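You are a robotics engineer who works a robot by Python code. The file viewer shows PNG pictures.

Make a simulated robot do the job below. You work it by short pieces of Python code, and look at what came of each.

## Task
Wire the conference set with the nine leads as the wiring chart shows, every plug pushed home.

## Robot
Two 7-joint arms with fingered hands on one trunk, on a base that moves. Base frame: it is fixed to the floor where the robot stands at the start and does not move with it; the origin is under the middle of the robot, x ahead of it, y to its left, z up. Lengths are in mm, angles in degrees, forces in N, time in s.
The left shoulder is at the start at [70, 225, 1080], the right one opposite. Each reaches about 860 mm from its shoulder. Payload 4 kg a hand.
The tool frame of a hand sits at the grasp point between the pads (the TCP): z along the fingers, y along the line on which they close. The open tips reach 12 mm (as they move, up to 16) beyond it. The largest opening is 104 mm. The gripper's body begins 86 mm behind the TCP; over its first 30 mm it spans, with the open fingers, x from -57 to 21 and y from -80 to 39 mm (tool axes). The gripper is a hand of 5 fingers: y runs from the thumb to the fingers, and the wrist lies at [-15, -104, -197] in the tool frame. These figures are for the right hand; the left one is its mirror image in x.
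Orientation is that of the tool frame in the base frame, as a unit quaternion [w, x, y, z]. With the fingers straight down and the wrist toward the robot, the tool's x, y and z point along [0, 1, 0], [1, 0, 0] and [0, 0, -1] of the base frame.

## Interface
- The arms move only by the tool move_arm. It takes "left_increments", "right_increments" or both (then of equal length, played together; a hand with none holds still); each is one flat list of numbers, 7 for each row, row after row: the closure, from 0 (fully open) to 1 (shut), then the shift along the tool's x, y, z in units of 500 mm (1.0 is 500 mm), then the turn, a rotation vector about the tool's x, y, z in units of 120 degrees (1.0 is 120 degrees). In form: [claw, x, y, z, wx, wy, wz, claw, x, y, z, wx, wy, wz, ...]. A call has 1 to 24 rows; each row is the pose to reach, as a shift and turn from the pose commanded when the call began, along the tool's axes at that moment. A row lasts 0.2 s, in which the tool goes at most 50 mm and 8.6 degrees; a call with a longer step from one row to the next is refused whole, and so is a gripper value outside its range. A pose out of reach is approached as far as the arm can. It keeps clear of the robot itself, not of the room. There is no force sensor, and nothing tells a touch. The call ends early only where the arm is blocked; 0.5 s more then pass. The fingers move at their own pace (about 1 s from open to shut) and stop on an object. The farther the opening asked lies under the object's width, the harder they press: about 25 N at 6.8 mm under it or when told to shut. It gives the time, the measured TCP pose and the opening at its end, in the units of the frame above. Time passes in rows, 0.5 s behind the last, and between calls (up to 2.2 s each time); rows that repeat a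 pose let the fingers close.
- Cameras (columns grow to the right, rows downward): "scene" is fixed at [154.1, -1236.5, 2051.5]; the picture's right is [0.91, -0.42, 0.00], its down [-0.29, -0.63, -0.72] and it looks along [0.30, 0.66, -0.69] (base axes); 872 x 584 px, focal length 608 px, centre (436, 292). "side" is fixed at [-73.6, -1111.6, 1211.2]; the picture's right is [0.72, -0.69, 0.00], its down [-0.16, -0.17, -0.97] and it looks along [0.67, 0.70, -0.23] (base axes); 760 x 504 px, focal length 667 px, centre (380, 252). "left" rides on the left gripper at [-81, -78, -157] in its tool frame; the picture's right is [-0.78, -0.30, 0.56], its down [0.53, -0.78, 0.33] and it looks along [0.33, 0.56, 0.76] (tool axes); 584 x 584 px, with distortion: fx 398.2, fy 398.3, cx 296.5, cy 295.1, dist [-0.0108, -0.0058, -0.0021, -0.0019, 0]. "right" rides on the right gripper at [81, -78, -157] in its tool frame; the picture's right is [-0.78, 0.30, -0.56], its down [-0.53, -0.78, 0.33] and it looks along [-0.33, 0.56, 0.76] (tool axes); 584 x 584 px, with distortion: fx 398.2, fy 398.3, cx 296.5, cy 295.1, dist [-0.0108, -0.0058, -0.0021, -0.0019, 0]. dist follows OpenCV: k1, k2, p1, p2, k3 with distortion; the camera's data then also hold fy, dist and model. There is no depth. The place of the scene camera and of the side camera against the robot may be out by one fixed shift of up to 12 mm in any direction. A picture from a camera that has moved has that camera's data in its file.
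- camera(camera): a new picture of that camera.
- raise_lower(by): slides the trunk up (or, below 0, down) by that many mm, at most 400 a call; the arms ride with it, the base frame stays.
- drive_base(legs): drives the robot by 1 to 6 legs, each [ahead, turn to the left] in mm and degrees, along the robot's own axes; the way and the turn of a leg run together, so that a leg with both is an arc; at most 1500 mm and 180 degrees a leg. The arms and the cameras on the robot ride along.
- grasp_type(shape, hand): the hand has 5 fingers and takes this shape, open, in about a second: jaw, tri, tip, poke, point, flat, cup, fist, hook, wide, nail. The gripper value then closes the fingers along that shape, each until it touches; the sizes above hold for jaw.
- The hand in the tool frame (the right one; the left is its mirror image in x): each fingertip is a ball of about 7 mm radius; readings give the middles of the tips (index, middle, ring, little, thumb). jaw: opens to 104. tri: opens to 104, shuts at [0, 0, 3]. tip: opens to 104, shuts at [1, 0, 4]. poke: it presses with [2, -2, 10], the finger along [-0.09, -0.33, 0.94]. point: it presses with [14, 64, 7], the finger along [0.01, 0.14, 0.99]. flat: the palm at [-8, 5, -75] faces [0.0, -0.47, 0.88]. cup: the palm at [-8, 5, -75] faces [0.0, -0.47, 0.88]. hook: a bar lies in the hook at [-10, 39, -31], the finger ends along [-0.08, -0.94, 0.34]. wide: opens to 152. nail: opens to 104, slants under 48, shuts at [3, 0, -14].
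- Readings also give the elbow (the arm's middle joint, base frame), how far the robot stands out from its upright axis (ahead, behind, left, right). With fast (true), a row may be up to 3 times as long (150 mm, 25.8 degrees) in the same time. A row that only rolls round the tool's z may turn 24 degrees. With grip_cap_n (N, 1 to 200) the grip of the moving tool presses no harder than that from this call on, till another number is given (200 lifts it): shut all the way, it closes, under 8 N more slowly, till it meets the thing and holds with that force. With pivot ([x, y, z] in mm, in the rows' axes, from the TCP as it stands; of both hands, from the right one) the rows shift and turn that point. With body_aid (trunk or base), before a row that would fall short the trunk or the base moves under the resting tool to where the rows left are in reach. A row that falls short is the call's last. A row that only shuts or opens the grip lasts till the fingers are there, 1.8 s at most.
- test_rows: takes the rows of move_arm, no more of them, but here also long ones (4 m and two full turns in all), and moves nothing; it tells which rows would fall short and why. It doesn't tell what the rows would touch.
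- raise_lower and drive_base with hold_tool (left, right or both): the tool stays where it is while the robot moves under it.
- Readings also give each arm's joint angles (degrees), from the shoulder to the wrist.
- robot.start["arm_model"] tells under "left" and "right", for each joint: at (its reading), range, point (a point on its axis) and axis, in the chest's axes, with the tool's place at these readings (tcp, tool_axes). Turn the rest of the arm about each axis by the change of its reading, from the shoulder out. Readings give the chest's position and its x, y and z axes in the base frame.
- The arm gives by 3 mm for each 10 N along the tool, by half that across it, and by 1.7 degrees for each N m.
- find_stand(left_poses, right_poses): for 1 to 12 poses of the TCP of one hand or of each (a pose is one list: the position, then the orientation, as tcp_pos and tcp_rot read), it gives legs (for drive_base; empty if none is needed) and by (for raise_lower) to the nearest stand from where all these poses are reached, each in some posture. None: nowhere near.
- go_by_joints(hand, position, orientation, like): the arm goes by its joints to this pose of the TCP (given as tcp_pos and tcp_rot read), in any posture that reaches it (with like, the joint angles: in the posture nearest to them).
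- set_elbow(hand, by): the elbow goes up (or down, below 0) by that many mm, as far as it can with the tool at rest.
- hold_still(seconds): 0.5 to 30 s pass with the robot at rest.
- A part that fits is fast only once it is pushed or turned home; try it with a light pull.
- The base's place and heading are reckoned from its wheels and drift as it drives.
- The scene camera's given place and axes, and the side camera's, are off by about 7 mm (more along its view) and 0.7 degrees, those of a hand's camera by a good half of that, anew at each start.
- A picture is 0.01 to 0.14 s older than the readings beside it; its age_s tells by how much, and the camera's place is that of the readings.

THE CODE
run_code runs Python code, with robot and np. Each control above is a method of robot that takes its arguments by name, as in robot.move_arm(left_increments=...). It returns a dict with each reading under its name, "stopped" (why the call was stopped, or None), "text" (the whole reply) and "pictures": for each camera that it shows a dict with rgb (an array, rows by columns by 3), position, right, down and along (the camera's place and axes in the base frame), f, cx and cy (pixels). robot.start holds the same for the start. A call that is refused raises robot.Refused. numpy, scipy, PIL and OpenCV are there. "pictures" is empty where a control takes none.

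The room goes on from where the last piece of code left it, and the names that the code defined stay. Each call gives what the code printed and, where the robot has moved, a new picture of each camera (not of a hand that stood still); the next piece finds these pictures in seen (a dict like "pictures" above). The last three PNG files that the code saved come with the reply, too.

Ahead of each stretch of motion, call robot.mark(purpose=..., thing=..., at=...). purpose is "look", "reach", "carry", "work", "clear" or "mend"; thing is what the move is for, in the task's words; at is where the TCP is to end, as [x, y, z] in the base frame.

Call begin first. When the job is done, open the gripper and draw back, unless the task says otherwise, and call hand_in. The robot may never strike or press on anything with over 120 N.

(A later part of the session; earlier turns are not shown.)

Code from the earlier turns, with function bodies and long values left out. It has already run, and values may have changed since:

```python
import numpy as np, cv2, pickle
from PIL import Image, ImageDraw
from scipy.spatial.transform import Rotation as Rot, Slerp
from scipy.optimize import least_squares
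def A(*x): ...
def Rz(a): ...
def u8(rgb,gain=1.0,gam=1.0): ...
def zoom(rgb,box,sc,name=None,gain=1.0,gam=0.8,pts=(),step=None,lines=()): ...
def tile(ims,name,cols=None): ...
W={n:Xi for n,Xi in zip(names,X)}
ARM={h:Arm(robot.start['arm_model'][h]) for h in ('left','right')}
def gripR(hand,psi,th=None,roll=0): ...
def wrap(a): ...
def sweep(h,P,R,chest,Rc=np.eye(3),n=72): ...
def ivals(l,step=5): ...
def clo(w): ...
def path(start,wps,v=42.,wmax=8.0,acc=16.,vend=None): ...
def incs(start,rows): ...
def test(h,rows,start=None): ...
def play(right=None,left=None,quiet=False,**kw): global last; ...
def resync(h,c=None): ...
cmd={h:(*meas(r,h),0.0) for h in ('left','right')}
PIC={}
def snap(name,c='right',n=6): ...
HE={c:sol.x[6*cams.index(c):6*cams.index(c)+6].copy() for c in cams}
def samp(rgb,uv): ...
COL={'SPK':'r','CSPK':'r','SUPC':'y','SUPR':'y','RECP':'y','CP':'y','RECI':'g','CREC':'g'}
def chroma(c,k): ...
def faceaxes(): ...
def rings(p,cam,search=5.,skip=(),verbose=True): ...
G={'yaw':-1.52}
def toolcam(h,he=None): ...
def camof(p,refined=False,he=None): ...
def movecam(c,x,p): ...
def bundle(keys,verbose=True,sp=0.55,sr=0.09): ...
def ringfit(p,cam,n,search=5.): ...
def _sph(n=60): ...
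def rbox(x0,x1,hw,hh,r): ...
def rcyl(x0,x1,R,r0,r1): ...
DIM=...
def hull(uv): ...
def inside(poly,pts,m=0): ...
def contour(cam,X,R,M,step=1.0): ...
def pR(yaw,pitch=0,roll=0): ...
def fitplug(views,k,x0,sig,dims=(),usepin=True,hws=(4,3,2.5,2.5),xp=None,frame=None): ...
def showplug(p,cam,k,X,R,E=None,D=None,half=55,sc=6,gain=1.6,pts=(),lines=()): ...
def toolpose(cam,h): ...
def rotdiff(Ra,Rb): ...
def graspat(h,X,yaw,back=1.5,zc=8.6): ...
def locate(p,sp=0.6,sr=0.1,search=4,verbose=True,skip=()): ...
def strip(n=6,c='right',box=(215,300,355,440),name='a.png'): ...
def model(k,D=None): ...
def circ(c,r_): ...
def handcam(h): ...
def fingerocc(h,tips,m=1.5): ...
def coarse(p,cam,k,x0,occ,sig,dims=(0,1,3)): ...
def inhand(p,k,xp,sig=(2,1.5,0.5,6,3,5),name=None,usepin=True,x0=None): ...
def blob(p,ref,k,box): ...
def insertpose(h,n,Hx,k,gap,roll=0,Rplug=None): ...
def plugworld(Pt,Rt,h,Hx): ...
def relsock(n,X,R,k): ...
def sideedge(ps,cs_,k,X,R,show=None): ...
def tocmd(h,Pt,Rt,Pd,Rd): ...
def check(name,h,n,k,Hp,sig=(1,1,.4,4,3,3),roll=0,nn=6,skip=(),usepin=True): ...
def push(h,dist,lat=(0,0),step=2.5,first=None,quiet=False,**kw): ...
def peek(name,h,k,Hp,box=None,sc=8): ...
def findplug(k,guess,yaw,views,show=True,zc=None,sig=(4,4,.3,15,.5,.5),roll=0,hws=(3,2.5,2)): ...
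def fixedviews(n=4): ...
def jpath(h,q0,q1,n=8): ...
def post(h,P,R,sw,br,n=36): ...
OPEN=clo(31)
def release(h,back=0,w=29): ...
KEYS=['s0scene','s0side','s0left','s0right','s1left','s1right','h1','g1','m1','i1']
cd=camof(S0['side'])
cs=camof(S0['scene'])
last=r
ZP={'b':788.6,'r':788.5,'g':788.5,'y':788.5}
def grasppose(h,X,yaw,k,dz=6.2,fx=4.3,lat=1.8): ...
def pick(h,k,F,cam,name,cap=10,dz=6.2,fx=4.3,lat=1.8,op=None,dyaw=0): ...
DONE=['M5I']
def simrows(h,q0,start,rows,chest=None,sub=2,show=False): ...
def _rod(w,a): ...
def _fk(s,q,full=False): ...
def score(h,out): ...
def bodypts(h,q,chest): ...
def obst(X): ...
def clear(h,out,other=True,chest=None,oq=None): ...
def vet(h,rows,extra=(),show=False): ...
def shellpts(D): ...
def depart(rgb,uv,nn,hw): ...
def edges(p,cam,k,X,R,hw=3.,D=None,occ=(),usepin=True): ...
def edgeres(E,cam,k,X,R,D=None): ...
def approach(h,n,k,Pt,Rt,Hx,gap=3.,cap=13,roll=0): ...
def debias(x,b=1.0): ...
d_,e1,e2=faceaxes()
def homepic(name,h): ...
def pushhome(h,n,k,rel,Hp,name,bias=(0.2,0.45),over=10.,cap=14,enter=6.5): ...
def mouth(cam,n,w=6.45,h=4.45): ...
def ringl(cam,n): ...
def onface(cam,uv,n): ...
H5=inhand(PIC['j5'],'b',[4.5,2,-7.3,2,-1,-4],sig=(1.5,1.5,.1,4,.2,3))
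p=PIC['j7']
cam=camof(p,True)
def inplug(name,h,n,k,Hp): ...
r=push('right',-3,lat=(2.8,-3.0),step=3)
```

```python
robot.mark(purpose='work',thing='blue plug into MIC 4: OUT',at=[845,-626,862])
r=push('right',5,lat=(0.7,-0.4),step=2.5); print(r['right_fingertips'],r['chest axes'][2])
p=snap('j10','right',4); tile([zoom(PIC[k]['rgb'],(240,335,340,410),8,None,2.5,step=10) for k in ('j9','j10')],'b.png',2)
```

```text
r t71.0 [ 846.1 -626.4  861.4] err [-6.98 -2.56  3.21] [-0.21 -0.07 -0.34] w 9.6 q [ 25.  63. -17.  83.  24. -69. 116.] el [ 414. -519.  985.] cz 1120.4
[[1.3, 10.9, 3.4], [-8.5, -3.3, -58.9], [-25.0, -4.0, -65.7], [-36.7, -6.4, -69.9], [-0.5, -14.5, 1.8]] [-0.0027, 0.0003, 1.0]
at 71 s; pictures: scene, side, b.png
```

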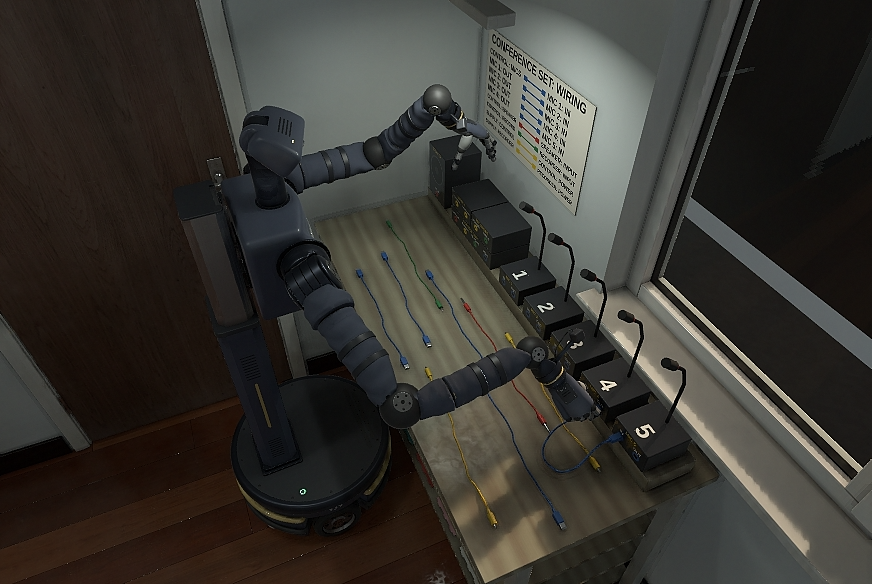

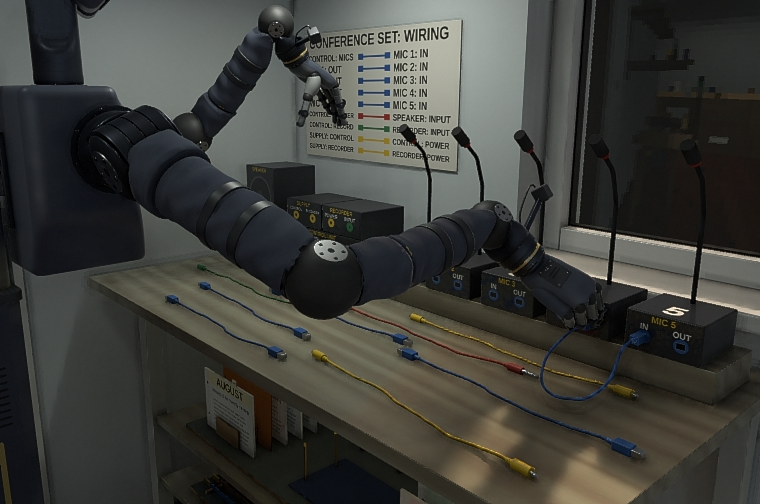

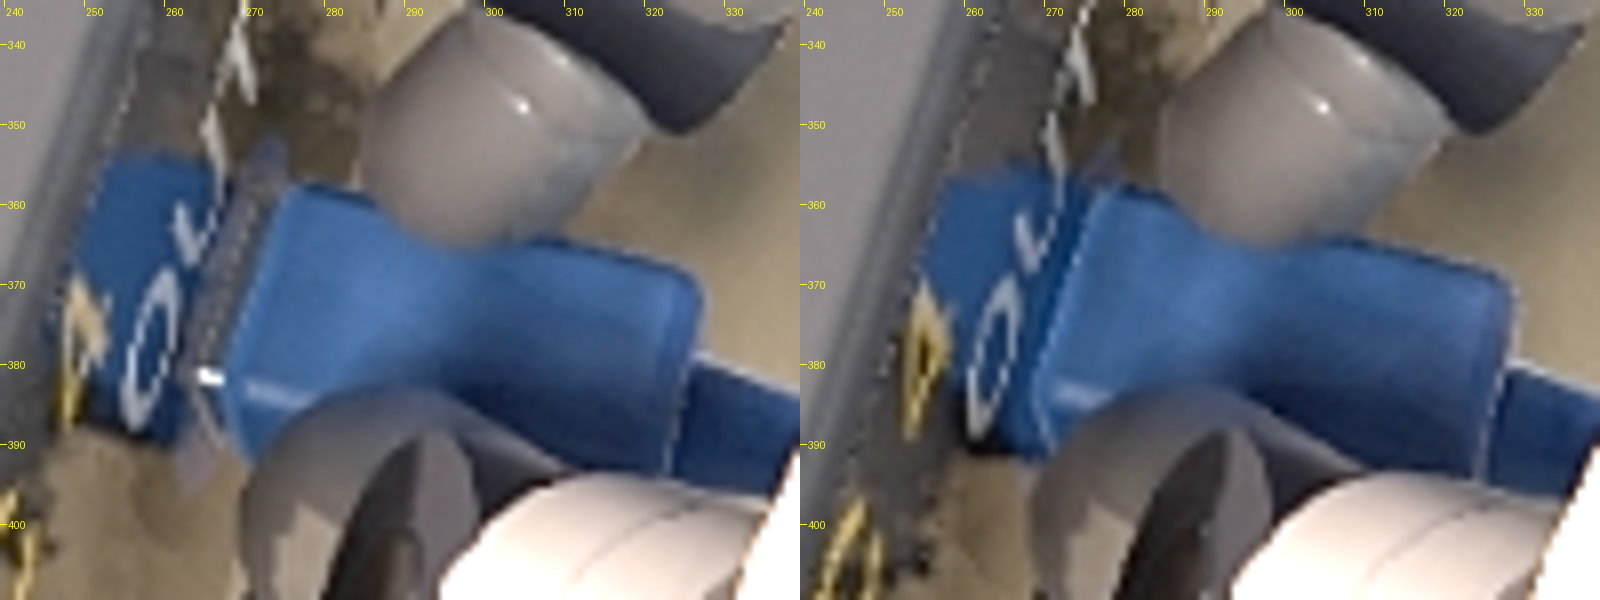

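```python
def letgo(h,back,lat=(0,0),w=29):
    d,e1,e2=faceaxes(); P,R,c=cmd[h]; P1=P-d*back-e1*lat[0]+e2*lat[1]
    return play(**{h:[((P+P1)/2,R,1.),(P1,R,1.),(P1,R,clo(w))]})
robot.mark(purpose='clear',thing='blue plug in MIC 4: OUT',at=[815,-625,895])
r=letgo('right',10,(-2.2,2.8)); DONE.append('M4O')
homepic('j11','right').save('b.png')
base=A(259.7,0.5,0)
for hd in (0,10,15):
  ch=A(259,0.5,1120); print('heading',hd)
  for roll in (40,55,70,90):
    o=[]
    for gap in (25,-38):
        P,R=insertpose('right','SPK',A(4.5,2.5,-6,0,0,0),'r',gap,roll)
        S=[s for s in sweep('right',P,R,ch,Rz(hd),n=36) if s[3]>3 and -20<s[0]<170 and s[2][2]>880 and s[1][1]<90]
        o.append('neg %-18s pos %-18s'%(ivals([s[0] for s in S if s[1][5]<0],10),ivals([s[0] for s in S if s[1][5]>0],10)))
    print('  roll',roll,' | '.join(o))
```

```text
r t72.8 [ 843.8 -625.9  860.6] err [ 0.78 -0.14 -0.39] [ 0.19 -0.09 -0.08] w 32.0 q [ 23.  64. -16.  85.  25. -68. 117.] el [ 406. -519.  990.] cz 1119.0
heading 0
  roll 40 neg                    pos                    | neg                    pos                   
  roll 55 neg                    pos                    | neg                    pos                   
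  roll 70 neg                    pos                    | neg                    pos                   
  roll 90 neg 40..100            pos 50..100            | neg 60..90             pos 60..90            
heading 10
  roll 40 neg                    pos                    | neg                    pos                   
  roll 55 neg 60..100            pos 60..100            | neg                    pos                   
  roll 70 neg 30..130            pos 50..130            | neg 40..130            pos 40..130           
  roll 90 neg 30..140            pos 60..140            | neg 30..140            pos 40..140           
heading 15
  roll 40 neg                    pos                    | neg                    pos                   
  roll 55 neg 40..130            pos 50..130            | neg 50..130            pos 50..130           
  roll 70 neg 30..140            pos 50..140            | neg 40..140            pos 50..140           
  roll 90 neg 40..140            pos 70..140            | neg 30..140            pos 50..140
at 73 s; pictures: scene, right, left, side, b.png
```

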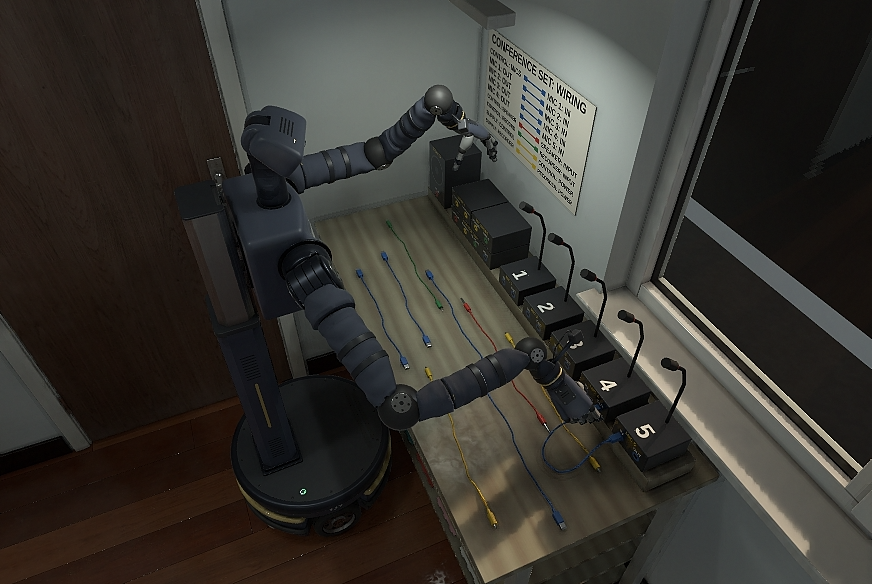

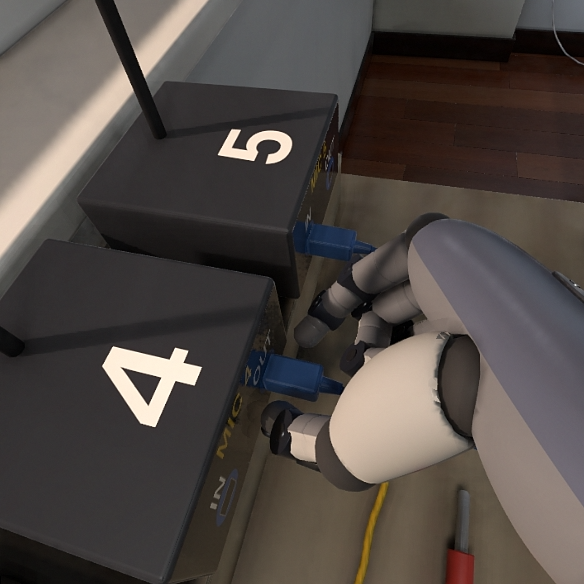

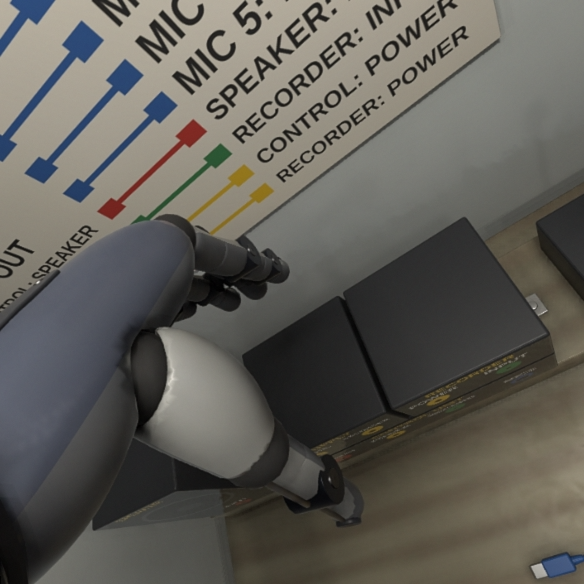

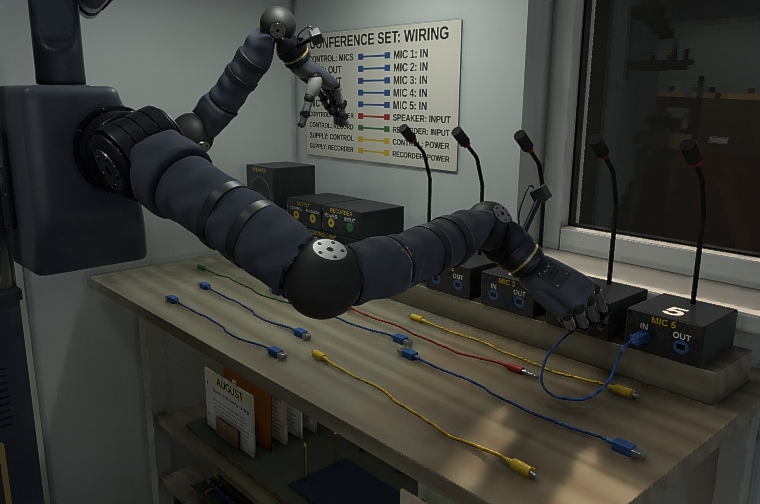

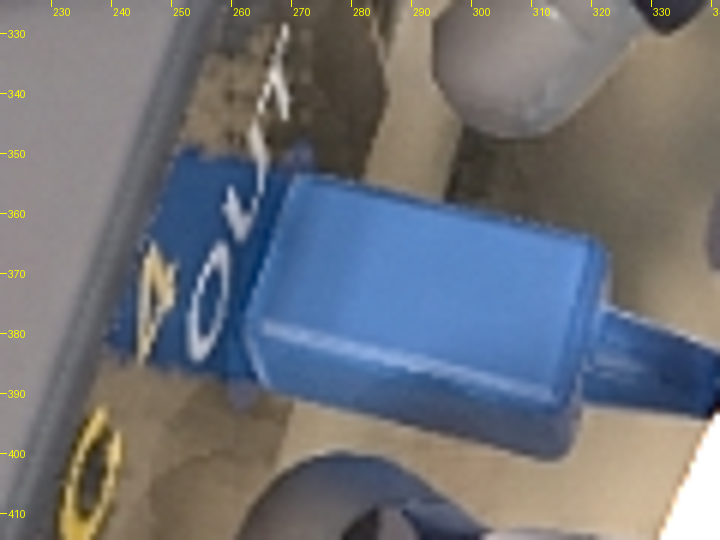

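```python
import inspect
import types
fs=[k for k,v in globals().items() if isinstance(v,types.FunctionType) and v.__module__ in (None,'__main__',globals().get('__name__'))]
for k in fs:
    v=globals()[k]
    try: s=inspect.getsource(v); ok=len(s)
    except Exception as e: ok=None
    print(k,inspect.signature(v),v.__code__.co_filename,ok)
print(DIM,ZP,OPEN,G,HE,KEYS)
```

```text
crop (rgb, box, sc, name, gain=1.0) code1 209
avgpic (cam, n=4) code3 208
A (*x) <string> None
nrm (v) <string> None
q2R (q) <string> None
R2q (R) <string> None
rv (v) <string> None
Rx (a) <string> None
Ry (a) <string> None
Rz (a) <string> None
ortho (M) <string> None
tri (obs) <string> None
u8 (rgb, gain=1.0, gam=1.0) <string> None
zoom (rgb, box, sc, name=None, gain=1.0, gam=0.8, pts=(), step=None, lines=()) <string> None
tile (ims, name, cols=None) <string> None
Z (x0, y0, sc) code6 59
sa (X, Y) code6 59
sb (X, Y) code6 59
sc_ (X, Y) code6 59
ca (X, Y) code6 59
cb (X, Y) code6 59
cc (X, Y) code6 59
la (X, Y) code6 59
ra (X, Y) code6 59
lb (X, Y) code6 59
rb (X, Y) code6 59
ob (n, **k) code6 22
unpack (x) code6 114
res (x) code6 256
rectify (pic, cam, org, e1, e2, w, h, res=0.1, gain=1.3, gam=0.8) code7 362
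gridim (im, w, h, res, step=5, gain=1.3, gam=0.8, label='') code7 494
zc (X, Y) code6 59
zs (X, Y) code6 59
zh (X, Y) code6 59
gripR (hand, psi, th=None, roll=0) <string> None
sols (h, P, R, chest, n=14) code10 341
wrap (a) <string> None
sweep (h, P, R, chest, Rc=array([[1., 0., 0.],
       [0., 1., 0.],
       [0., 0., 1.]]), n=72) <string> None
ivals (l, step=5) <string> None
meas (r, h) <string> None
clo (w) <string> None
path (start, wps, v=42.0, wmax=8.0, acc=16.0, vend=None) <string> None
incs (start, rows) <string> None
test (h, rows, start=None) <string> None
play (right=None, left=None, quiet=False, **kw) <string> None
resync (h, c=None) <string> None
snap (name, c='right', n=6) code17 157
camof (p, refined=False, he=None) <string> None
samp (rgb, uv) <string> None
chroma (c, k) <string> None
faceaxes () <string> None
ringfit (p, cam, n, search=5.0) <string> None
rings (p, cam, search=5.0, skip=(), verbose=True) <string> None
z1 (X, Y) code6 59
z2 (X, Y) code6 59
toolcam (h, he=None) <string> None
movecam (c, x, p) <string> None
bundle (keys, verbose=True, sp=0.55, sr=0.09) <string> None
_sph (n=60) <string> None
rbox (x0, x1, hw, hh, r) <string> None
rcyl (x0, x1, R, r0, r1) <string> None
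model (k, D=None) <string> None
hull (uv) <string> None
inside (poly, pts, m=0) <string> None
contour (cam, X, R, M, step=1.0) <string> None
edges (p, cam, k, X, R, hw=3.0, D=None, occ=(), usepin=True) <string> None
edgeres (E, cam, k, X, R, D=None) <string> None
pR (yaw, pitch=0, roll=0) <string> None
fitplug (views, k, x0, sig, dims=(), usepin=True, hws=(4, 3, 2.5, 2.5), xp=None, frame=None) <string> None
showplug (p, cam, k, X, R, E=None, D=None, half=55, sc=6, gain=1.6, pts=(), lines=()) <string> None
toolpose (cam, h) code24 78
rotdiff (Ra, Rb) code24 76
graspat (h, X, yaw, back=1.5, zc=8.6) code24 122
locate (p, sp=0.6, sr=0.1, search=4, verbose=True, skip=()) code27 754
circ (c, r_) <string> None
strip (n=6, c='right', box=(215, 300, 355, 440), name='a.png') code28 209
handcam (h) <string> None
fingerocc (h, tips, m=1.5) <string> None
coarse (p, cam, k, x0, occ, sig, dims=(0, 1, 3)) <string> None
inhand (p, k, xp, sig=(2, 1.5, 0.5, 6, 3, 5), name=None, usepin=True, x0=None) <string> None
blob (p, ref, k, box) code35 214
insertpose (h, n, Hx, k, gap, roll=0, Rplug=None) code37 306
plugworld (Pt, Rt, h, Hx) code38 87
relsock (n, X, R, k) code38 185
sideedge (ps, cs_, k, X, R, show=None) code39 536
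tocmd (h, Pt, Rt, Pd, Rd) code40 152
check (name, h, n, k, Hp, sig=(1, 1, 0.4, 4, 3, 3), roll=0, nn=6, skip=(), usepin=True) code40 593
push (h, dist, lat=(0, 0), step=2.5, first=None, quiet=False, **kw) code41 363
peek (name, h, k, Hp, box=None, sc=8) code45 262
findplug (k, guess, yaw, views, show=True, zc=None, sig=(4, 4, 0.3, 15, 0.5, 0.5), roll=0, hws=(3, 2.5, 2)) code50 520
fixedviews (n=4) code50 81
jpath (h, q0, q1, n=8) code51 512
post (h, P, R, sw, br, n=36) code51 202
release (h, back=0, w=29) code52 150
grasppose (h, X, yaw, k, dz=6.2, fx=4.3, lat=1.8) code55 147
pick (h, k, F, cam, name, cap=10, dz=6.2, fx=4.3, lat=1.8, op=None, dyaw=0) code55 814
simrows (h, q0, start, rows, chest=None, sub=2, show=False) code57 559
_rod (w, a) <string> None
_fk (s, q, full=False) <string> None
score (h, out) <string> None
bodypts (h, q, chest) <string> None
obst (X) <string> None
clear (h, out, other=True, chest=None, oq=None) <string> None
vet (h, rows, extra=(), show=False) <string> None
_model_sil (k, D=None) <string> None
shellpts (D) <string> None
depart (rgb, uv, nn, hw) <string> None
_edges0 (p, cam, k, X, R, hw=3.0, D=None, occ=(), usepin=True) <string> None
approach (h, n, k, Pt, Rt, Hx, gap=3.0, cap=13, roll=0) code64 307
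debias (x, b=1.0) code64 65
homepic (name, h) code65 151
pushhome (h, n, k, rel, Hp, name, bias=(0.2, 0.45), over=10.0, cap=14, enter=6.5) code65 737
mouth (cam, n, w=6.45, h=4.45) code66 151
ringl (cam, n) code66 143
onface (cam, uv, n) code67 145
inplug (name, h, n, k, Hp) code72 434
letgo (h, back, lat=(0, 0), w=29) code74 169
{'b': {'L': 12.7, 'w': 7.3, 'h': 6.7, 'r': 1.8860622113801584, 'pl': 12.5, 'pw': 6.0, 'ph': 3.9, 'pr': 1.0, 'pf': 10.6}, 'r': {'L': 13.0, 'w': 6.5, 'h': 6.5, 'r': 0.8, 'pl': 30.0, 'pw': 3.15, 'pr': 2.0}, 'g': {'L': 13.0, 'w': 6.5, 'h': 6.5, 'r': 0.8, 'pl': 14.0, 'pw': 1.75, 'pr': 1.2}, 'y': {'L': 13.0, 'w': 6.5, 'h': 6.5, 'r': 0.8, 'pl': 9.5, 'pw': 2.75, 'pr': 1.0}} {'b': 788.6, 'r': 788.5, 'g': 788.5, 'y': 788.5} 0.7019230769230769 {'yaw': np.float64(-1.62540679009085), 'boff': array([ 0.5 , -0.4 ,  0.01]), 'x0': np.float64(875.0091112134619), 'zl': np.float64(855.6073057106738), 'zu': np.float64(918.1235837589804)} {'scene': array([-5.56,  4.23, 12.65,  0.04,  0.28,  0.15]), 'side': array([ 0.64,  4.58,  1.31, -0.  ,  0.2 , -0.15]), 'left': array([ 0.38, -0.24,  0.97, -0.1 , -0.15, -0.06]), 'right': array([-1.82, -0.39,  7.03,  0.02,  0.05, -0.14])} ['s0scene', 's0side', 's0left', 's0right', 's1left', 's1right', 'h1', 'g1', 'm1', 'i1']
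at 73 s; pictures: none, as the robot has not moved
```

```python
ps=snap('n0scene','scene',4); pd=snap('n0side','side',4); pl=snap('n0left','left',4); pr=snap('n0right','right',4)
zoom(ps['rgb'],(330,60,860,460),2.6,'a.png',gain=1.2)
zoom(pd['rgb'],(230,120,760,480),2.6,'b.png',gain=1.2)
tile([Image.fromarray(u8(pl['rgb'],1.3,.8)),Image.fromarray(u8(pr['rgb'],1.3,.8))],'c.png')
print(last['text'])
```

```text
clock: 72.8
left_tcp_pos: [868.1, 46.5, 1139.5]
left_tcp_rot: [0.0, 0.707, 0.707, -0.001]
left_gripper_width: 103.6
left_shape: jaw
left_fingertips: [[-6.3, 57.2, 3.3], [10.8, 58.6, 4.6], [27.6, 59.7, -0.6], [43.4, 57.7, -19.7], [0.1, -59.3, 1.4]]
left_joint angles: [85.8, 6.0, -39.8, 81.1, 36.2, -115.3, 42.6]
left_elbow: [660.0, 248.6, 1110.5]
right_tcp_pos: [843.8, -625.9, 860.6]
right_tcp_rot: [-0.025, 0.941, -0.045, 0.335]
right_gripper_width: 32.0
right_shape: tip
right_fingertips: [[-0.5, 22.3, 4.0], [-8.5, -3.8, -50.3], [-25.1, -5.2, -57.3], [-37.2, -8.5, -64.2], [0.2, -22.3, 2.7]]
right_joint angles: [22.7, 63.8, -16.0, 84.9, 24.7, -68.5, 116.9]
right_elbow: [406.1, -519.0, 990.3]
right joints allow a turn about the tool's z of: [110.0, -160.0]
trunk travel left (down, up): [-616.0, 324.0]
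robot x, y, heading: [259.8, 0.7, 0.0]
stands out: [685.0, 270.0, 320.0, 675.0]
chest position: [258.1, 0.9, 1119.0]
chest axes: [[1.0, -0.0003, -0.0001], [0.0003, 1.0, 0.0002], [0.0001, -0.0002, 1.0]]
at 73 s; pictures: a.png, b.png, c.png
```

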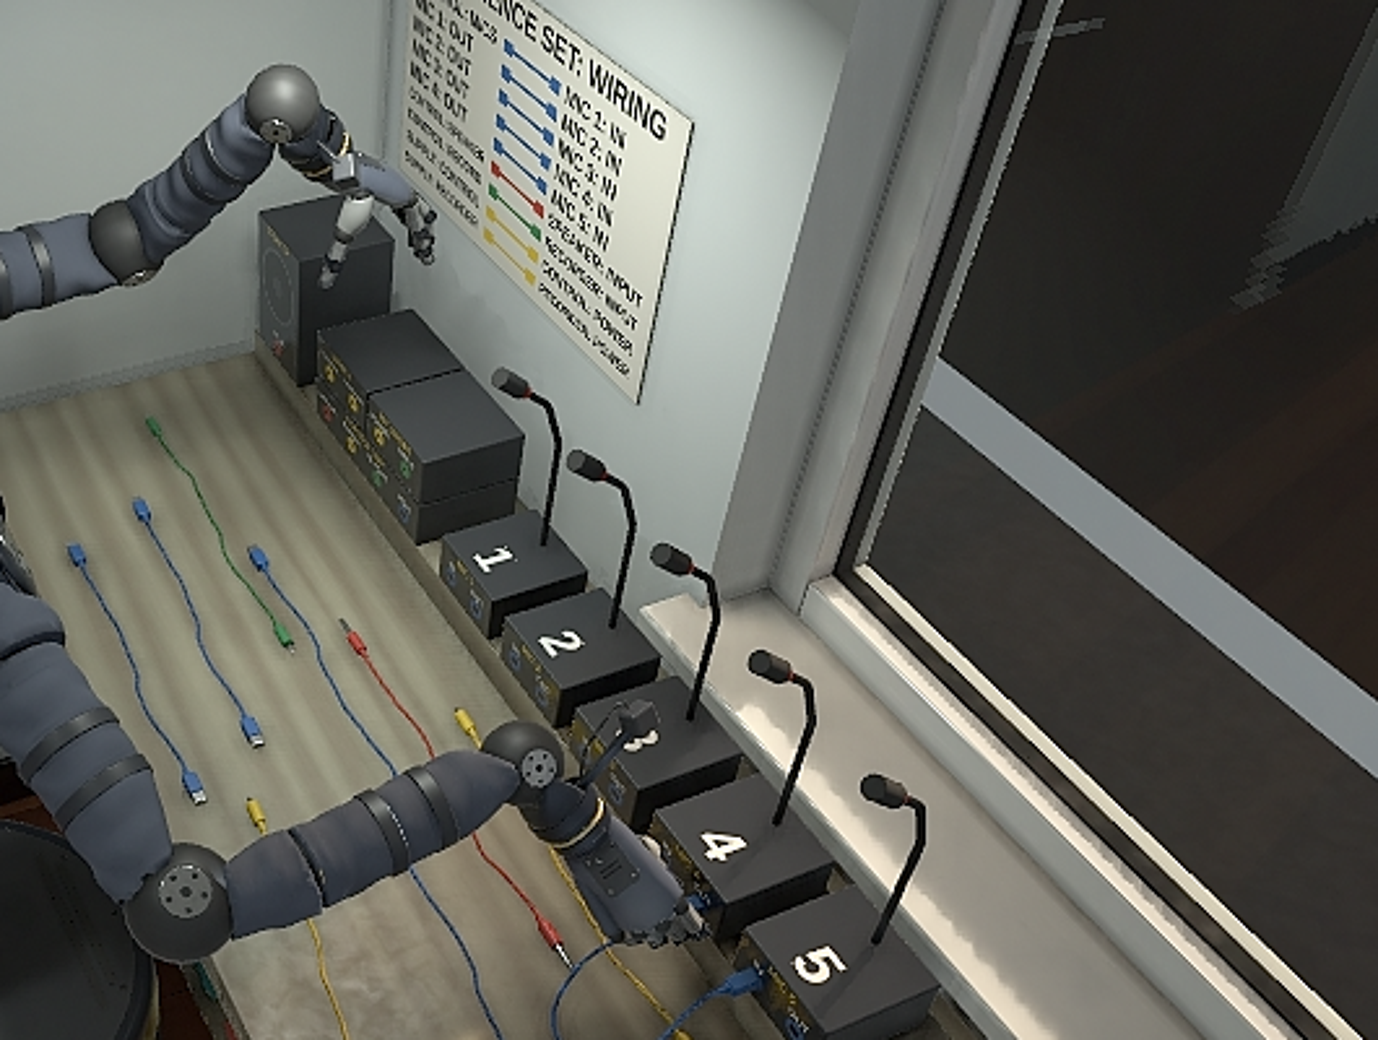

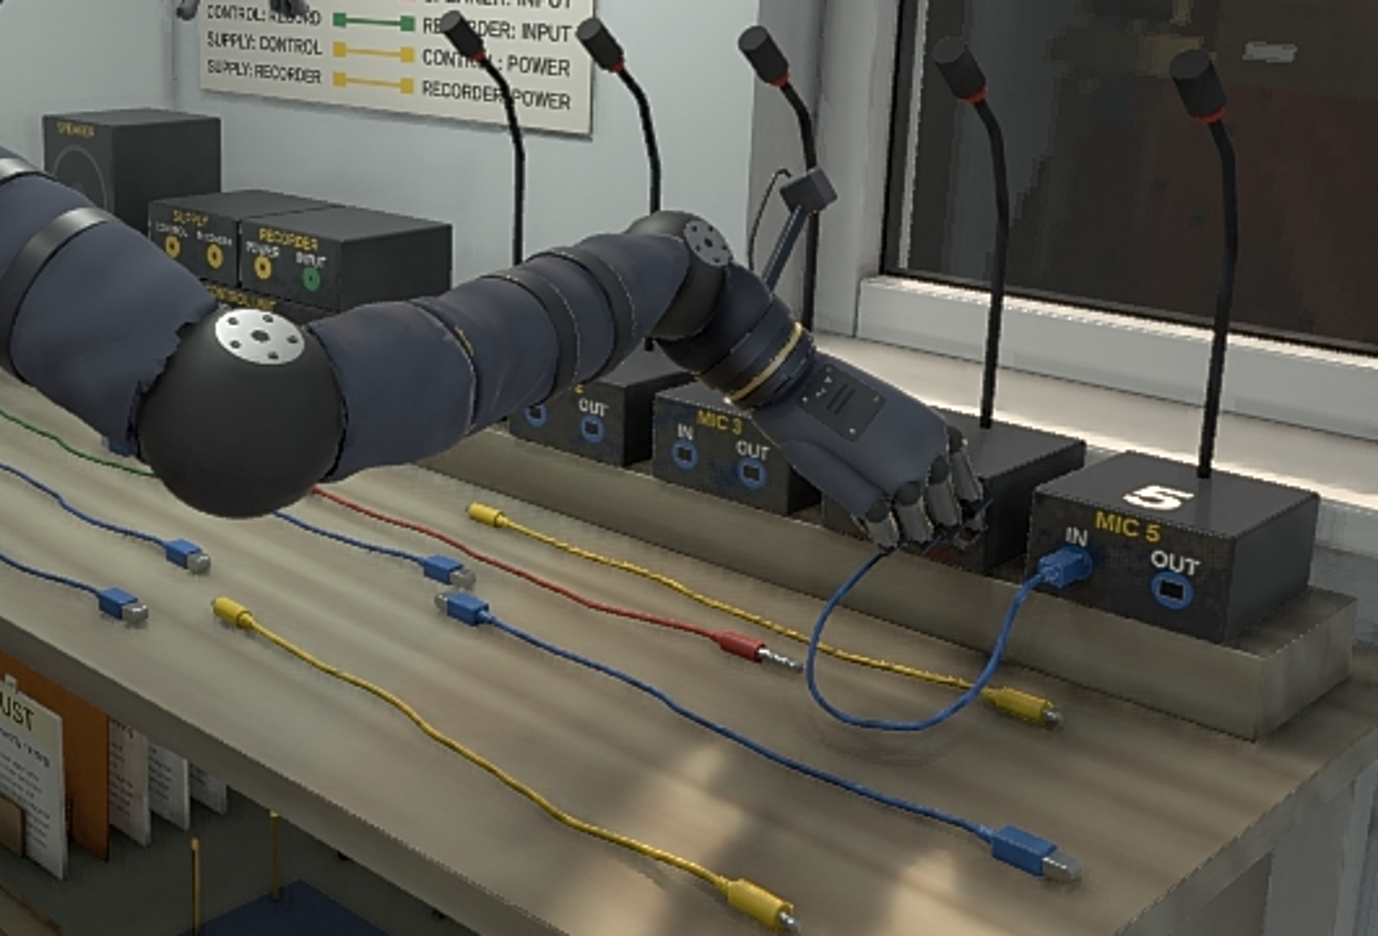

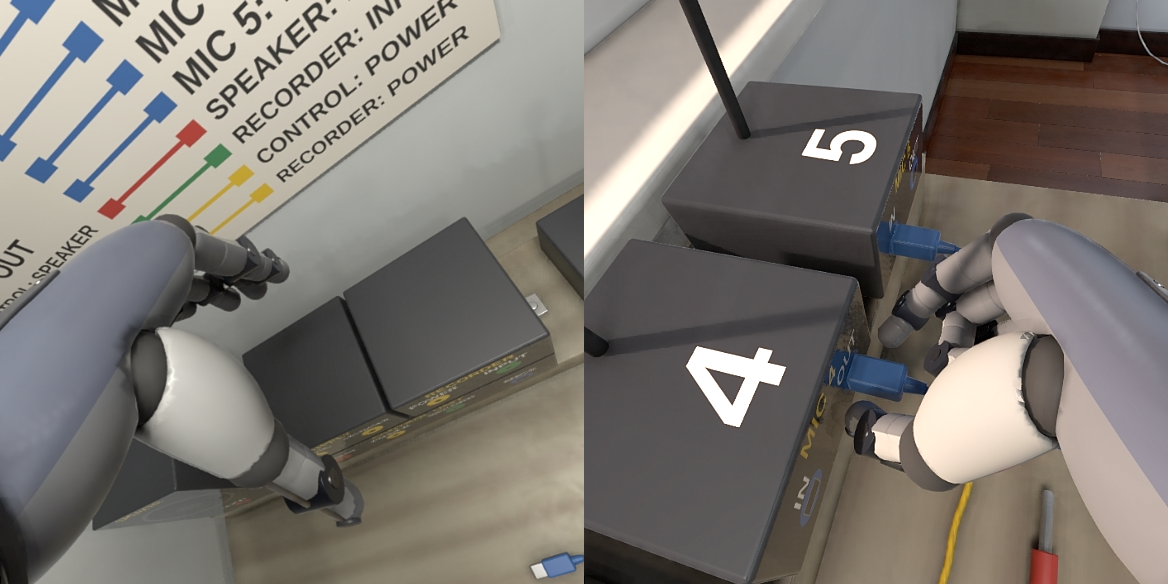

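```python
chest=np.array(last['chest position'])
for h in ARM:
    a=ARM[h]; print(h,a.rng.T,'sh',a.pt[1]+chest,'L',np.linalg.norm(a.pt[3]-a.pt[1]),np.linalg.norm(a.pt[5]-a.pt[3]))
Hn_={'right':A(4.3,2.3,-6.5,0,0,0),'left':A(4.3,-2.3,-6.5,0,0,0)}
def summ(h,P,R,chest=chest,Rc=np.eye(3)):
    S=sweep(h,P,R,chest,Rc); o=[]
    for br in (1,-1):
        l=[s[0] for s in S if s[1][5]*br>0 and s[1][1]<90 and s[3]>4]
        if l: o.append(('pos ' if br>0 else 'neg ')+ivals(l))
    return ' | '.join(o)
for n in ('CSPK','SUPC','SUPR','CREC','CMIC'):
    for roll in (0,20,35,50):
        k=COL.get(n,'b')
        print('R',n,roll,[summ('right',*insertpose('right',n,Hn_['right'],k,g,roll)) for g in (20,-DIM[k]['pl']-10)])
for n in ('SPK','CSPK','CP','RECP','RECI','M1I'):
    for roll in (0,-30):
        k=COL.get(n,'b')
        print('L',n,roll,[summ('left',*insertpose('left',n,Hn_['left'],k,g,roll)) for g in (20,-DIM[k]['pl']-10)])
for X in ((760,-200),(760,-300),(690,-95),(750,-50)): print('L pick',X,summ('left',*grasppose('left',X,-90,'r')))
for X in ((759,-139),(719,33),(740,300)): print('R pick',X,summ('right',*grasppose('right',X,90,'r')))
```

```text
left [[ -66.  -23. -147.    2. -164. -115. -172.]
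 [ 170.  147.  147.  144.  164.  115.  172.]] sh [ 327.9  226.1 1119. ] L 330.58982137990876 310.6641434089232
right [[ -66.  -23. -147.    2. -164. -115. -172.]
 [ 170.  147.  147.  144.  164.  115.  172.]] sh [ 327.9 -223.9 1119.1] L 330.6017997531169 310.6585585494145
R CSPK 0 ['', '']
R CSPK 20 ['', '']
R CSPK 35 ['pos 50..120 | neg 70..120', 'pos 55..110 | neg 90..110']
R CSPK 50 ['pos 45..140 | neg 55..140', 'pos 45..140 | neg 70..140']
R SUPC 0 ['', '']
R SUPC 20 ['', '']
R SUPC 35 ['pos 50..130 | neg 80..130', 'pos 55..125 | neg 100..125']
R SUPC 50 ['pos 45..150 | neg 60..150', 'pos 40..145 | neg 70..145']
R SUPR 0 ['', '']
R SUPR 20 ['pos 85..140 | neg 95..140', 'pos 70..135']
R SUPR 35 ['pos 60..155 | neg 75..155', 'pos 50..155 | neg 35..40 90..155']
R SUPR 50 ['pos 40..160 | neg 10..25 60..160', 'pos 40..155 | neg 10..25 70..155']
R CREC 0 ['pos 105..135 | neg 115..135', 'pos 95..130']
R CREC 20 ['pos 80..155 | neg 85..155', 'pos 10..15 60..150 | neg 10..15 100..150']
R CREC 35 ['pos 0..5 50..155 | neg 0..5 75..155', 'pos 50..150 | neg 5..40 85..150']
R CREC 50 ['pos 40..150 | neg -5..25 65..150', 'pos 40..145 | neg -5..30 75..145']
R CMIC 0 ['pos 105..150 | neg 110..150', 'pos 95..150 | neg 140..150']
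R CMIC 20 ['pos 80..150 | neg 90..150', 'pos 0..10 65..150 | neg 0..10 100..150']
R CMIC 35 ['pos -5..0 50..145 | neg -5..0 80..145', 'pos -5..0 50..145 | neg -5..45 90..145']
R CMIC 50 ['pos 40..140 | neg -10..35 70..140', 'pos 35..140 | neg -10..40 80..140']
L SPK 0 ['pos -20..20 80..125 | neg -20..95', 'pos -25..20 80..130 | neg -25..105']
L SPK -30 ['pos -30..-25 35..115 | neg -30..100', 'pos -35..-25 35..120 | neg -35..110']
L CSPK 0 ['pos -10..10 100..140 | neg -10..10 115..140', 'pos -10..25 85..140 | neg -10..25 85..85 135..140']
L CSPK -30 ['pos -15..-5 50..130 | neg -15..5 35..65 105..130', 'pos -15..-10 45..130 | neg -15..70 125..130']
L CP 0 ['pos -5..5 100..145 | neg -5..5 115..145', 'pos -5..15 90..145 | neg -5..15 135..145']
L CP -30 ['pos -10..0 50..140 | neg -10..5 45..55 100..140', 'pos -10..0 50..140 | neg -10..60 110..140']
L RECP 0 ['pos 110..160 | neg 125..160', 'pos 100..155']
L RECP -30 ['pos 70..150 | neg 95..150', 'pos 60..150 | neg 110..150']
L RECI 0 ['pos 110..145 | neg 140..140', 'pos 105..145']
L RECI -30 ['pos 70..160 | neg 85..160', 'pos 60..155 | neg 105..155']
L M1I 0 ['', '']
L M1I -30 ['pos 55..130 | neg 30..35 80..130', 'pos 55..125 | neg 40..40 100..125']
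L pick (760, -200) pos 80..135 | neg -5..130
L pick (760, -300) pos 75..115 | neg 25..115
L pick (690, -95) neg -20..120
L pick (750, -50) pos 40..70 | neg -20..125
R pick (759, -139) pos 0..105 | neg -25..120
R pick (719, 33) neg -20..125
R pick (740, 300) pos 80..115 | neg 20..115
at 73 s; pictures: none, as the robot has not moved
```

```python
for h in ARM:
    a=ARM[h]; print(h,'j7 axis in tool',a.R.T@a.ax[6],'in grip',gripR(h,0)@a.R.T@a.ax[6], 'wrist in grip',gripR(h,0)@a.R.T@(a.pt[5]-a.tcp))
def listp(h,P,R,chest=chest,Rc=np.eye(3),n=24,br=-1,lo=-30,hi=150):
    a=ARM[h]; r0=a.rng.copy(); a.rng=np.array([[-181,181]]*7,float)
    S=sweep(h,P,R,chest,Rc,n=n); a.rng=r0
    for sw,q,E,m in S:
        if lo<=sw<=hi and q[5]*br>0 and -90<q[1]<90: print('   ',sw,np.round(q),'el',np.round(E),'m %.0f'%min((q-r0[:,0]).min(),(r0[:,1]-q).min()))
print('L CP'); listp('left',*insertpose('left','CP',Hn_['left'],'y',0,0))
print('L SPK'); listp('left',*insertpose('left','SPK',Hn_['left'],'r',0,0))
print('R CSPK 45'); listp('right',*insertpose('right','CSPK',Hn_['right'],'r',0,45))
print('R pick Ra'); listp('right',*grasppose('right',(759,-139),90,'r'))
print('L pick'); listp('left',*grasppose('left',(760,-200),-90,'r'))
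```

```text
left j7 axis in tool [ 0.  -0.6 -0.8] in grip [-0.49 -0.6   0.63] wrist in grip [-133.23 -104.43  146.19]
right j7 axis in tool [-0.   0.6  0.8] in grip [ 0.49 -0.6  -0.63] wrist in grip [-133.19  104.46  146.22]
L CP
    -30.0 [ 20. -35.  -8.  96. -72. -84.  96.] el [437.  36. 872.] m -12
    -15.0 [ 22. -24. -17.  96. -62. -94. 101.] el [459.  86. 850.] m -1
    0.0 [  26.  -14.  -26.   96.  -52. -104.  107.] el [486. 138. 842.] m 9
    15.0 [  32.   -5.  -35.   96.  -39. -112.  116.] el [516. 188. 850.] m 3
    30.0 [  39.    4.  -46.   96.  -25. -118.  126.] el [547. 232. 872.] m -3
    45.0 [  48.   10.  -57.   96.   -9. -122.  139.] el [577. 269. 906.] m -7
    60.0 [  58.   15.  -70.   96.    8. -122.  153.] el [605. 294. 951.] m -7
    75.0 [  69.   18.  -83.   96.   24. -119.  165.] el [ 627.  308. 1004.] m -4
    90.0 [  80.   18.  -97.   96.   38. -113.  176.] el [ 643.  307. 1060.] m -4
    105.0 [  91.   15. -111.   96.   51. -105. -175.] el [ 651.  294. 1117.] m -3
    120.0 [ 101.   10. -123.   96.   62.  -95. -169.] el [ 652.  268. 1169.] m 3
    135.0 [ 109.    3. -135.   96.   71.  -85. -164.] el [ 644.  231. 1214.] m 8
    150.0 [ 116.   -5. -145.   96.   80.  -73. -161.] el [ 629.  186. 1249.] m 2
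L SPK
    -30.0 [ 24. -23.  20. 112. -49. -75.  67.] el [471. 102. 848.] m -0
    -15.0 [ 21. -12.  10. 112. -43. -84.  76.] el [462. 163. 823.] m 11
    0.0 [ 20.   0.   1. 112. -35. -92.  86.] el [458. 229. 815.] m 23
    15.0 [ 20.  13.  -8. 112. -26. -99.  97.] el [459. 295. 823.] m 16
    30.0 [  23.   24.  -17.  112.  -16. -103.  109.] el [465. 357. 848.] m 12
    45.0 [  29.   35.  -29.  112.   -5. -106.  122.] el [475. 410. 887.] m 9
    60.0 [  38.   45.  -44.  112.    6. -105.  135.] el [489. 450. 937.] m 10
    75.0 [  53.   52.  -64.  112.   17. -103.  148.] el [506. 476. 996.] m 12
    90.0 [ 73.  55. -89. 112.  27. -98. 160.] el [ 524.  485. 1059.] m 12
    105.0 [  93.   53. -115.  112.   36.  -91.  171.] el [ 543.  477. 1122.] m 1
    120.0 [ 108.   46. -135.  112.   43.  -83. -179.] el [ 561.  452. 1181.] m -7
    135.0 [ 118.   36. -150.  112.   49.  -74. -170.] el [ 577.  412. 1232.] m -3
    150.0 [ 124.   25. -162.  112.   54.  -64. -162.] el [ 590.  360. 1270.] m -15
R CSPK 45
    -30.0 [ 25. -46. -17.  76. -44. -87. 140.] el [441.  16. 922.] m -23
    -15.0 [ 29. -37. -26.  76. -33. -93. 147.] el [469. -17. 904.] m -14
    0.0 [ 35. -30. -35.  76. -20. -98. 155.] el [502. -50. 898.] m -7
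    15.0 [  41.  -23.  -45.   76.   -7. -100.  165.] el [535. -83. 904.] m 0
    30.0 [  48.  -17.  -54.   76.    6. -100.  174.] el [ 568. -111.  922.] m -2
    45.0 [  56.  -13.  -64.   76.   19.  -98. -176.] el [ 597. -134.  950.] m -4
    60.0 [  65.   -9.  -75.   76.   32.  -94. -168.] el [ 622. -150.  987.] m 4
    75.0 [  74.   -8.  -86.   76.   44.  -88. -160.] el [ 639. -158. 1030.] m 12
    90.0 [  83.   -8.  -96.   76.   55.  -81. -154.] el [ 649. -158. 1076.] m 15
    105.0 [  91.  -10. -107.   76.   65.  -73. -149.] el [ 650. -148. 1122.] m 13
    120.0 [ 100.  -13. -118.   76.   76.  -64. -146.] el [ 642. -131. 1164.] m 10
    135.0 [ 108.  -18. -127.   76.   86.  -54. -144.] el [ 626. -106. 1201.] m 5
    150.0 [ 115.  -24. -137.   76.   98.  -45. -145.] el [ 603.  -77. 1229.] m -1
R pick Ra
    -30.0 [ 15. -22.  28. 115.  20. -96. -10.] el [ 423. -108.  824.] m 1
    -15.0 [ 10. -11.  18. 115.  29. -91.   2.] el [ 401. -168.  802.] m 12
    0.0 [  7.   1.   9. 115.  36. -84.  13.] el [ 386. -233.  794.] m 24
    15.0 [  6.  13.   1. 115.  41. -76.  23.] el [ 380. -300.  802.] m 29
    30.0 [  7.  26.  -8. 115.  46. -67.  33.] el [ 382. -364.  824.] m 29
    45.0 [ 10.  37. -19. 115.  49. -57.  43.] el [ 393. -420.  861.] m 29
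    60.0 [ 17.  49. -32. 115.  49. -47.  54.] el [ 411. -464.  908.] m 29
    75.0 [ 31.  58. -52. 115.  47. -38.  67.] el [ 436. -494.  963.] m 29
    90.0 [ 54.  63. -81. 115.  41. -29.  84.] el [ 466. -508. 1022.] m 29
    105.0 [  80.   61. -112.  115.   24.  -21.  110.] el [ 499. -504. 1081.] m 29
    120.0 [  99.   54. -137.  115.   -4.  -19.  147.] el [ 532. -484. 1136.] m 10
    135.0 [ 109.   44. -154.  115.  -29.  -23. -177.] el [ 563. -447. 1183.] m -7
    150.0 [ 115.   33. -166.  115.  -43.  -31. -154.] el [ 591. -397. 1220.] m -19
L pick
    -30.0 [  7. -33. -22.  92. -11. -62.  30.] el [378.  39. 851.] m -10
    -15.0 [ 12. -24. -30.  92.  -6. -64.  42.] el [406.  83. 831.] m -1
    0.0 [ 18. -15. -39.  92.  -2. -65.  54.] el [441. 127. 824.] m 8
    15.0 [ 25.  -8. -48.  92.   3. -65.  67.] el [480. 168. 831.] m 15
    30.0 [ 34.  -1. -58.  92.   8. -64.  79.] el [520. 201. 851.] m 22
    45.0 [ 43.   3. -69.  92.  12. -62.  91.] el [560. 227. 883.] m 26
    60.0 [ 53.   6. -81.  92.  16. -59. 104.] el [595. 241. 925.] m 29
    75.0 [ 64.   7. -93.  92.  19. -55. 116.] el [624. 245. 973.] m 30
    90.0 [  74.    5. -104.   92.   22.  -52.  129.] el [ 645.  236. 1025.] m 28
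    105.0 [  84.    2. -116.   92.   23.  -47.  143.] el [ 656.  217. 1077.] m 25
    120.0 [  93.   -4. -126.   92.   23.  -43.  157.] el [ 656.  188. 1125.] m 15
    135.0 [ 101.  -11. -136.   92.   21.  -39.  173.] el [ 646.  151. 1167.] m -1
    150.0 [ 108.  -19. -145.   92.   17.  -35. -170.] el [ 626.  108. 1198.] m 2
at 73 s; pictures: none, as the robot has not moved
```

```python
def summ2(h,poses,chest,Rc,mm=6,n=36):
    o=[]; Ss=[sweep(h,P,R,chest,Rc,n=n) for P,R in poses]
    for br in (1,-1):
        l=set.intersection(*[set(s[0] for s in S if s[1][5]*br>0 and s[1][1]<90 and s[3]>mm and s[0]>5) for S in Ss])
        if l: o.append(('p' if br>0 else 'n')+ivals(l,10))
    return ' '.join(o)
def ins2(h,n,roll):
    k=COL.get(n,'b'); return [insertpose(h,n,Hn_[h],k,g,roll) for g in (20,-DIM[k]['pl']-10)]
jobs=[('R CSPK45','right',ins2('right','CSPK',45)),('R SUPC45','right',ins2('right','SUPC',45)),('R SUPR45','right',ins2('right','SUPR',45)),('R CREC45','right',ins2('right','CREC',45)),('R CMIC','right',ins2('right','CMIC',0)),('R M1I','right',ins2('right','M1I',0)),('R M1O','right',ins2('right','M1O',0)),('R M2I','right',ins2('right','M2I',0)),
('L SPK','left',ins2('left','SPK',0)),('L CP','left',ins2('left','CP',0)),('L CP-40','left',ins2('left','CP',-40)),('L RECP-40','left',ins2('left','RECP',-40)),('L RECI-40','left',ins2('left','RECI',-40)),('L CMIC','left',ins2('left','CMIC',0)),
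('R pRa','right',[grasppose('right',(759,-139),90,'r')]),('R pY1','right',[grasppose('right',(809,-292),90,'r')]),('L p-200','left',[grasppose('left',(760,-200),-90,'r')]),('L p-290','left',[grasppose('left',(760,-290),-90,'r')])]
for hd in (0,12):
  for dz in (0,80,160):
    ch=A(258.1,0.9,1119+dz); print('heading',hd,'dz',dz)
    print('    '+' ; '.join(nm+': '+summ2(h,ps_,ch,Rz(hd)) for nm,h,ps_ in jobs))
```

```text
heading 0 dz 0
    R CSPK45: p50..120 n80..120 ; R SUPC45: p50..130 n90..130 ; R SUPR45: p50..150 n80..150 ; R CREC45: p50..140 n10..20 80..140 ; R CMIC: p110..140 ; R M1I: p110..140 n140..140 ; R M1O: p100..130 ; R M2I: p10..20 90..120 n10..20 ; L SPK: p10..20 90..120 n10..90 ; L CP: p110..140 ; L CP-40: p50..130 n10..50 110..130 ; L RECP-40: p60..140 n110..140 ; L RECI-40: p60..150 n100..150 ; L CMIC: p110..130 ; R pRa: p10..100 n10..120 ; R pY1: p50..90 120..120 n10..110 ; L p-200: p100..120 n10..120 ; L p-290: p80..110 n30..110
heading 0 dz 80
    R CSPK45: p60..110 n80..110 ; R SUPC45: p50..120 n80..120 ; R SUPR45: p50..140 n20..20 80..140 ; R CREC45: p60..140 n10..20 80..140 ; R CMIC: p10..10 100..140 n10..10 130..140 ; R M1I: p10..20 100..130 n10..20 130..130 ; R M1O: p10..30 90..130 n10..30 130..130 ; R M2I: p10..30 90..120 n10..80 ; L SPK: p10..20 100..120 n10..90 ; L CP: p10..20 90..130 n10..20 130..130 ; L CP-40: p60..130 n10..50 110..130 ; L RECP-40: p50..140 n10..40 100..140 ; L RECI-40: p50..140 n10..30 90..140 ; L CMIC: p100..120 ; R pRa: p20..90 120..120 n10..120 ; R pY1: p110..130 n10..110 130..130 ; L p-200: n10..120 ; L p-290: n30..100
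heading 0 dz 160
    R CSPK45: p60..90 n80..90 ; R SUPC45: p60..110 n80..110 ; R SUPR45: p60..140 n10..10 80..140 ; R CREC45: p70..130 n10..20 80..130 ; R CMIC: p10..30 80..130 n10..40 130..130 ; R M1I: p10..30 90..130 n10..60 120..130 ; R M1O: p10..30 90..130 n10..60 120..130 ; R M2I: p10..30 100..120 n10..70 ; L SPK: p10..30 120..120 n10..80 ; L CP: p10..30 90..130 n10..60 130..130 ; L CP-40: p70..130 n10..50 100..130 ; L RECP-40: p60..130 n10..40 100..130 ; L RECI-40: p60..130 n10..30 90..130 ; L CMIC: p80..100 n40..50 ; R pRa: p40..80 110..130 n10..110 ; R pY1: p10..30 80..140 n10..100 130..140 ; L p-200: n10..110 ; L p-290: n50..70
heading 12 dz 0
    R CSPK45: p50..140 n10..10 70..140 ; R SUPC45: p60..150 n70..150 ; R SUPR45: p60..140 n70..140 ; R CREC45: p50..130 n70..130 ; R CMIC: p120..140 n120..140 ; R M1I: p110..130 n120..130 ; R M1O: p110..120 ; R M2I: p10..10 100..110 n10..10 ; L SPK: p10..20 90..130 n10..100 ; L CP: p100..140 ; L CP-40: p40..140 n10..50 140..140 ; L RECP-40: p40..150 n40..40 ; L RECI-40: p50..150 n40..40 ; L CMIC:  ; R pRa: p10..100 n10..110 ; R pY1: p60..80 n10..110 ; L p-200: p70..110 n20..110 ; L p-290: 
heading 12 dz 80
    R CSPK45: p60..140 n70..140 ; R SUPC45: p50..140 n10..10 70..140 ; R SUPR45: p50..140 n10..20 70..140 ; R CREC45: p60..130 n10..20 70..130 ; R CMIC: p110..130 n110..130 ; R M1I: p10..10 110..130 n10..10 110..130 ; R M1O: p10..20 100..120 n10..20 120..120 ; R M2I: p10..30 100..120 n10..80 ; L SPK: p10..20 100..130 n10..90 ; L CP: p10..30 80..140 n10..40 70..70 ; L CP-40: p50..130 n10..50 120..130 ; L RECP-40: p50..140 n10..40 120..140 ; L RECI-40: p50..140 n20..40 110..140 ; L CMIC:  ; R pRa: p30..90 120..120 n10..120 ; R pY1: p110..130 n10..110 130..130 ; L p-200: n20..100 ; L p-290: 
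heading 12 dz 160
    R CSPK45: p70..130 n60..130 ; R SUPC45: p60..140 n60..140 ; R SUPR45: p60..130 n10..10 70..130 ; R CREC45: p70..130 n10..20 70..130 ; R CMIC: p10..20 90..130 n10..20 110..130 ; R M1I: p10..30 90..120 n10..40 110..120 ; R M1O: p10..30 100..120 n10..60 110..120 ; R M2I: p10..30 110..120 n10..70 120..120 ; L SPK: p10..30 110..130 n10..80 ; L CP: p10..30 90..130 n10..60 ; L CP-40: p60..130 n10..50 120..130 ; L RECP-40: p60..140 n10..40 110..140 ; L RECI-40: p60..130 n20..30 110..130 ; L CMIC:  ; R pRa: p40..80 110..130 n10..110 ; R pY1: p10..40 80..140 n10..100 130..140 ; L p-200: n20..90 ; L p-290:
at 73 s; pictures: none, as the robot has not moved
```

```python
from scipy.optimize import minimize
def rodshape(u,X0,R0,ds):
    Rs=Rot.from_rotvec(u.reshape(-1,3)).as_matrix(); R=R0; X=[X0]; out=[]
    for Ri in Rs[:-1]:
        R=R@Ri; X.append(X[-1]+R[:,0]*ds)
    return np.array(X),R@Rs[-1]
def rodsolve(u,X0,R0,X1,R1,L,lg,N,ztab=784.5,nf=25):
    ds=L/N
    def f(u):
        X,Re=rodshape(u,X0,R0,ds); D=np.linalg.norm(X[:,None]-X[None],axis=2); i,j=np.triu_indices(N+1,4)
        return np.r_[u/np.sqrt(ds),np.sqrt(2*ds/lg**3*np.maximum(X[:,2]-600,1)),0.05*np.minimum(X[:,2]-ztab,0),0.05*np.maximum(X[:,0]-868,0),0.03*np.minimum(D[i,j]-16,0),0.1*(X[-1]-X1),3*Rot.from_matrix(R1.T@Re).as_rotvec()]
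    so=least_squares(f,u,max_nfev=nf); return so.x,rodshape(so.x,X0,R0,ds)[0]
import time; t0=time.time()
N=16; Rs_=Rz(G['yaw']); 
res_={}
for lg in (90,130):
    u=np.zeros((N+1,3)); u[:,2]=np.pi/(N+1); u=u.ravel()
    u,X=rodsolve(u,W['M4O']-d_*36,Rs_@Rz(180),W['M5I']-d_*36,Rs_,338,lg,N,nf=60); print(lg,'B1 apex',X[N//2],time.time()-t0)
    res_[lg]=X
ims=[zoom(PIC['n0side']['rgb'],(500,300,680,430),5,None,1.2,lines=[(cd.proj(res_[90]),(255,0,0)),(cd.proj(res_[130]),(0,255,0))]),zoom(PIC['n0scene']['rgb'],(500,390,680,520),5,None,1.2,lines=[(cs.proj(res_[90]),(255,0,0)),(cs.proj(res_[130]),(0,255,0))])]
tile(ims,'a.png')
```

```text
90 B1 apex [ 700.18 -663.03  784.47] 0.49117159843444824
130 B1 apex [ 686.03 -662.63  814.4 ] 0.8151829242706299
at 73 s; pictures: a.png
```

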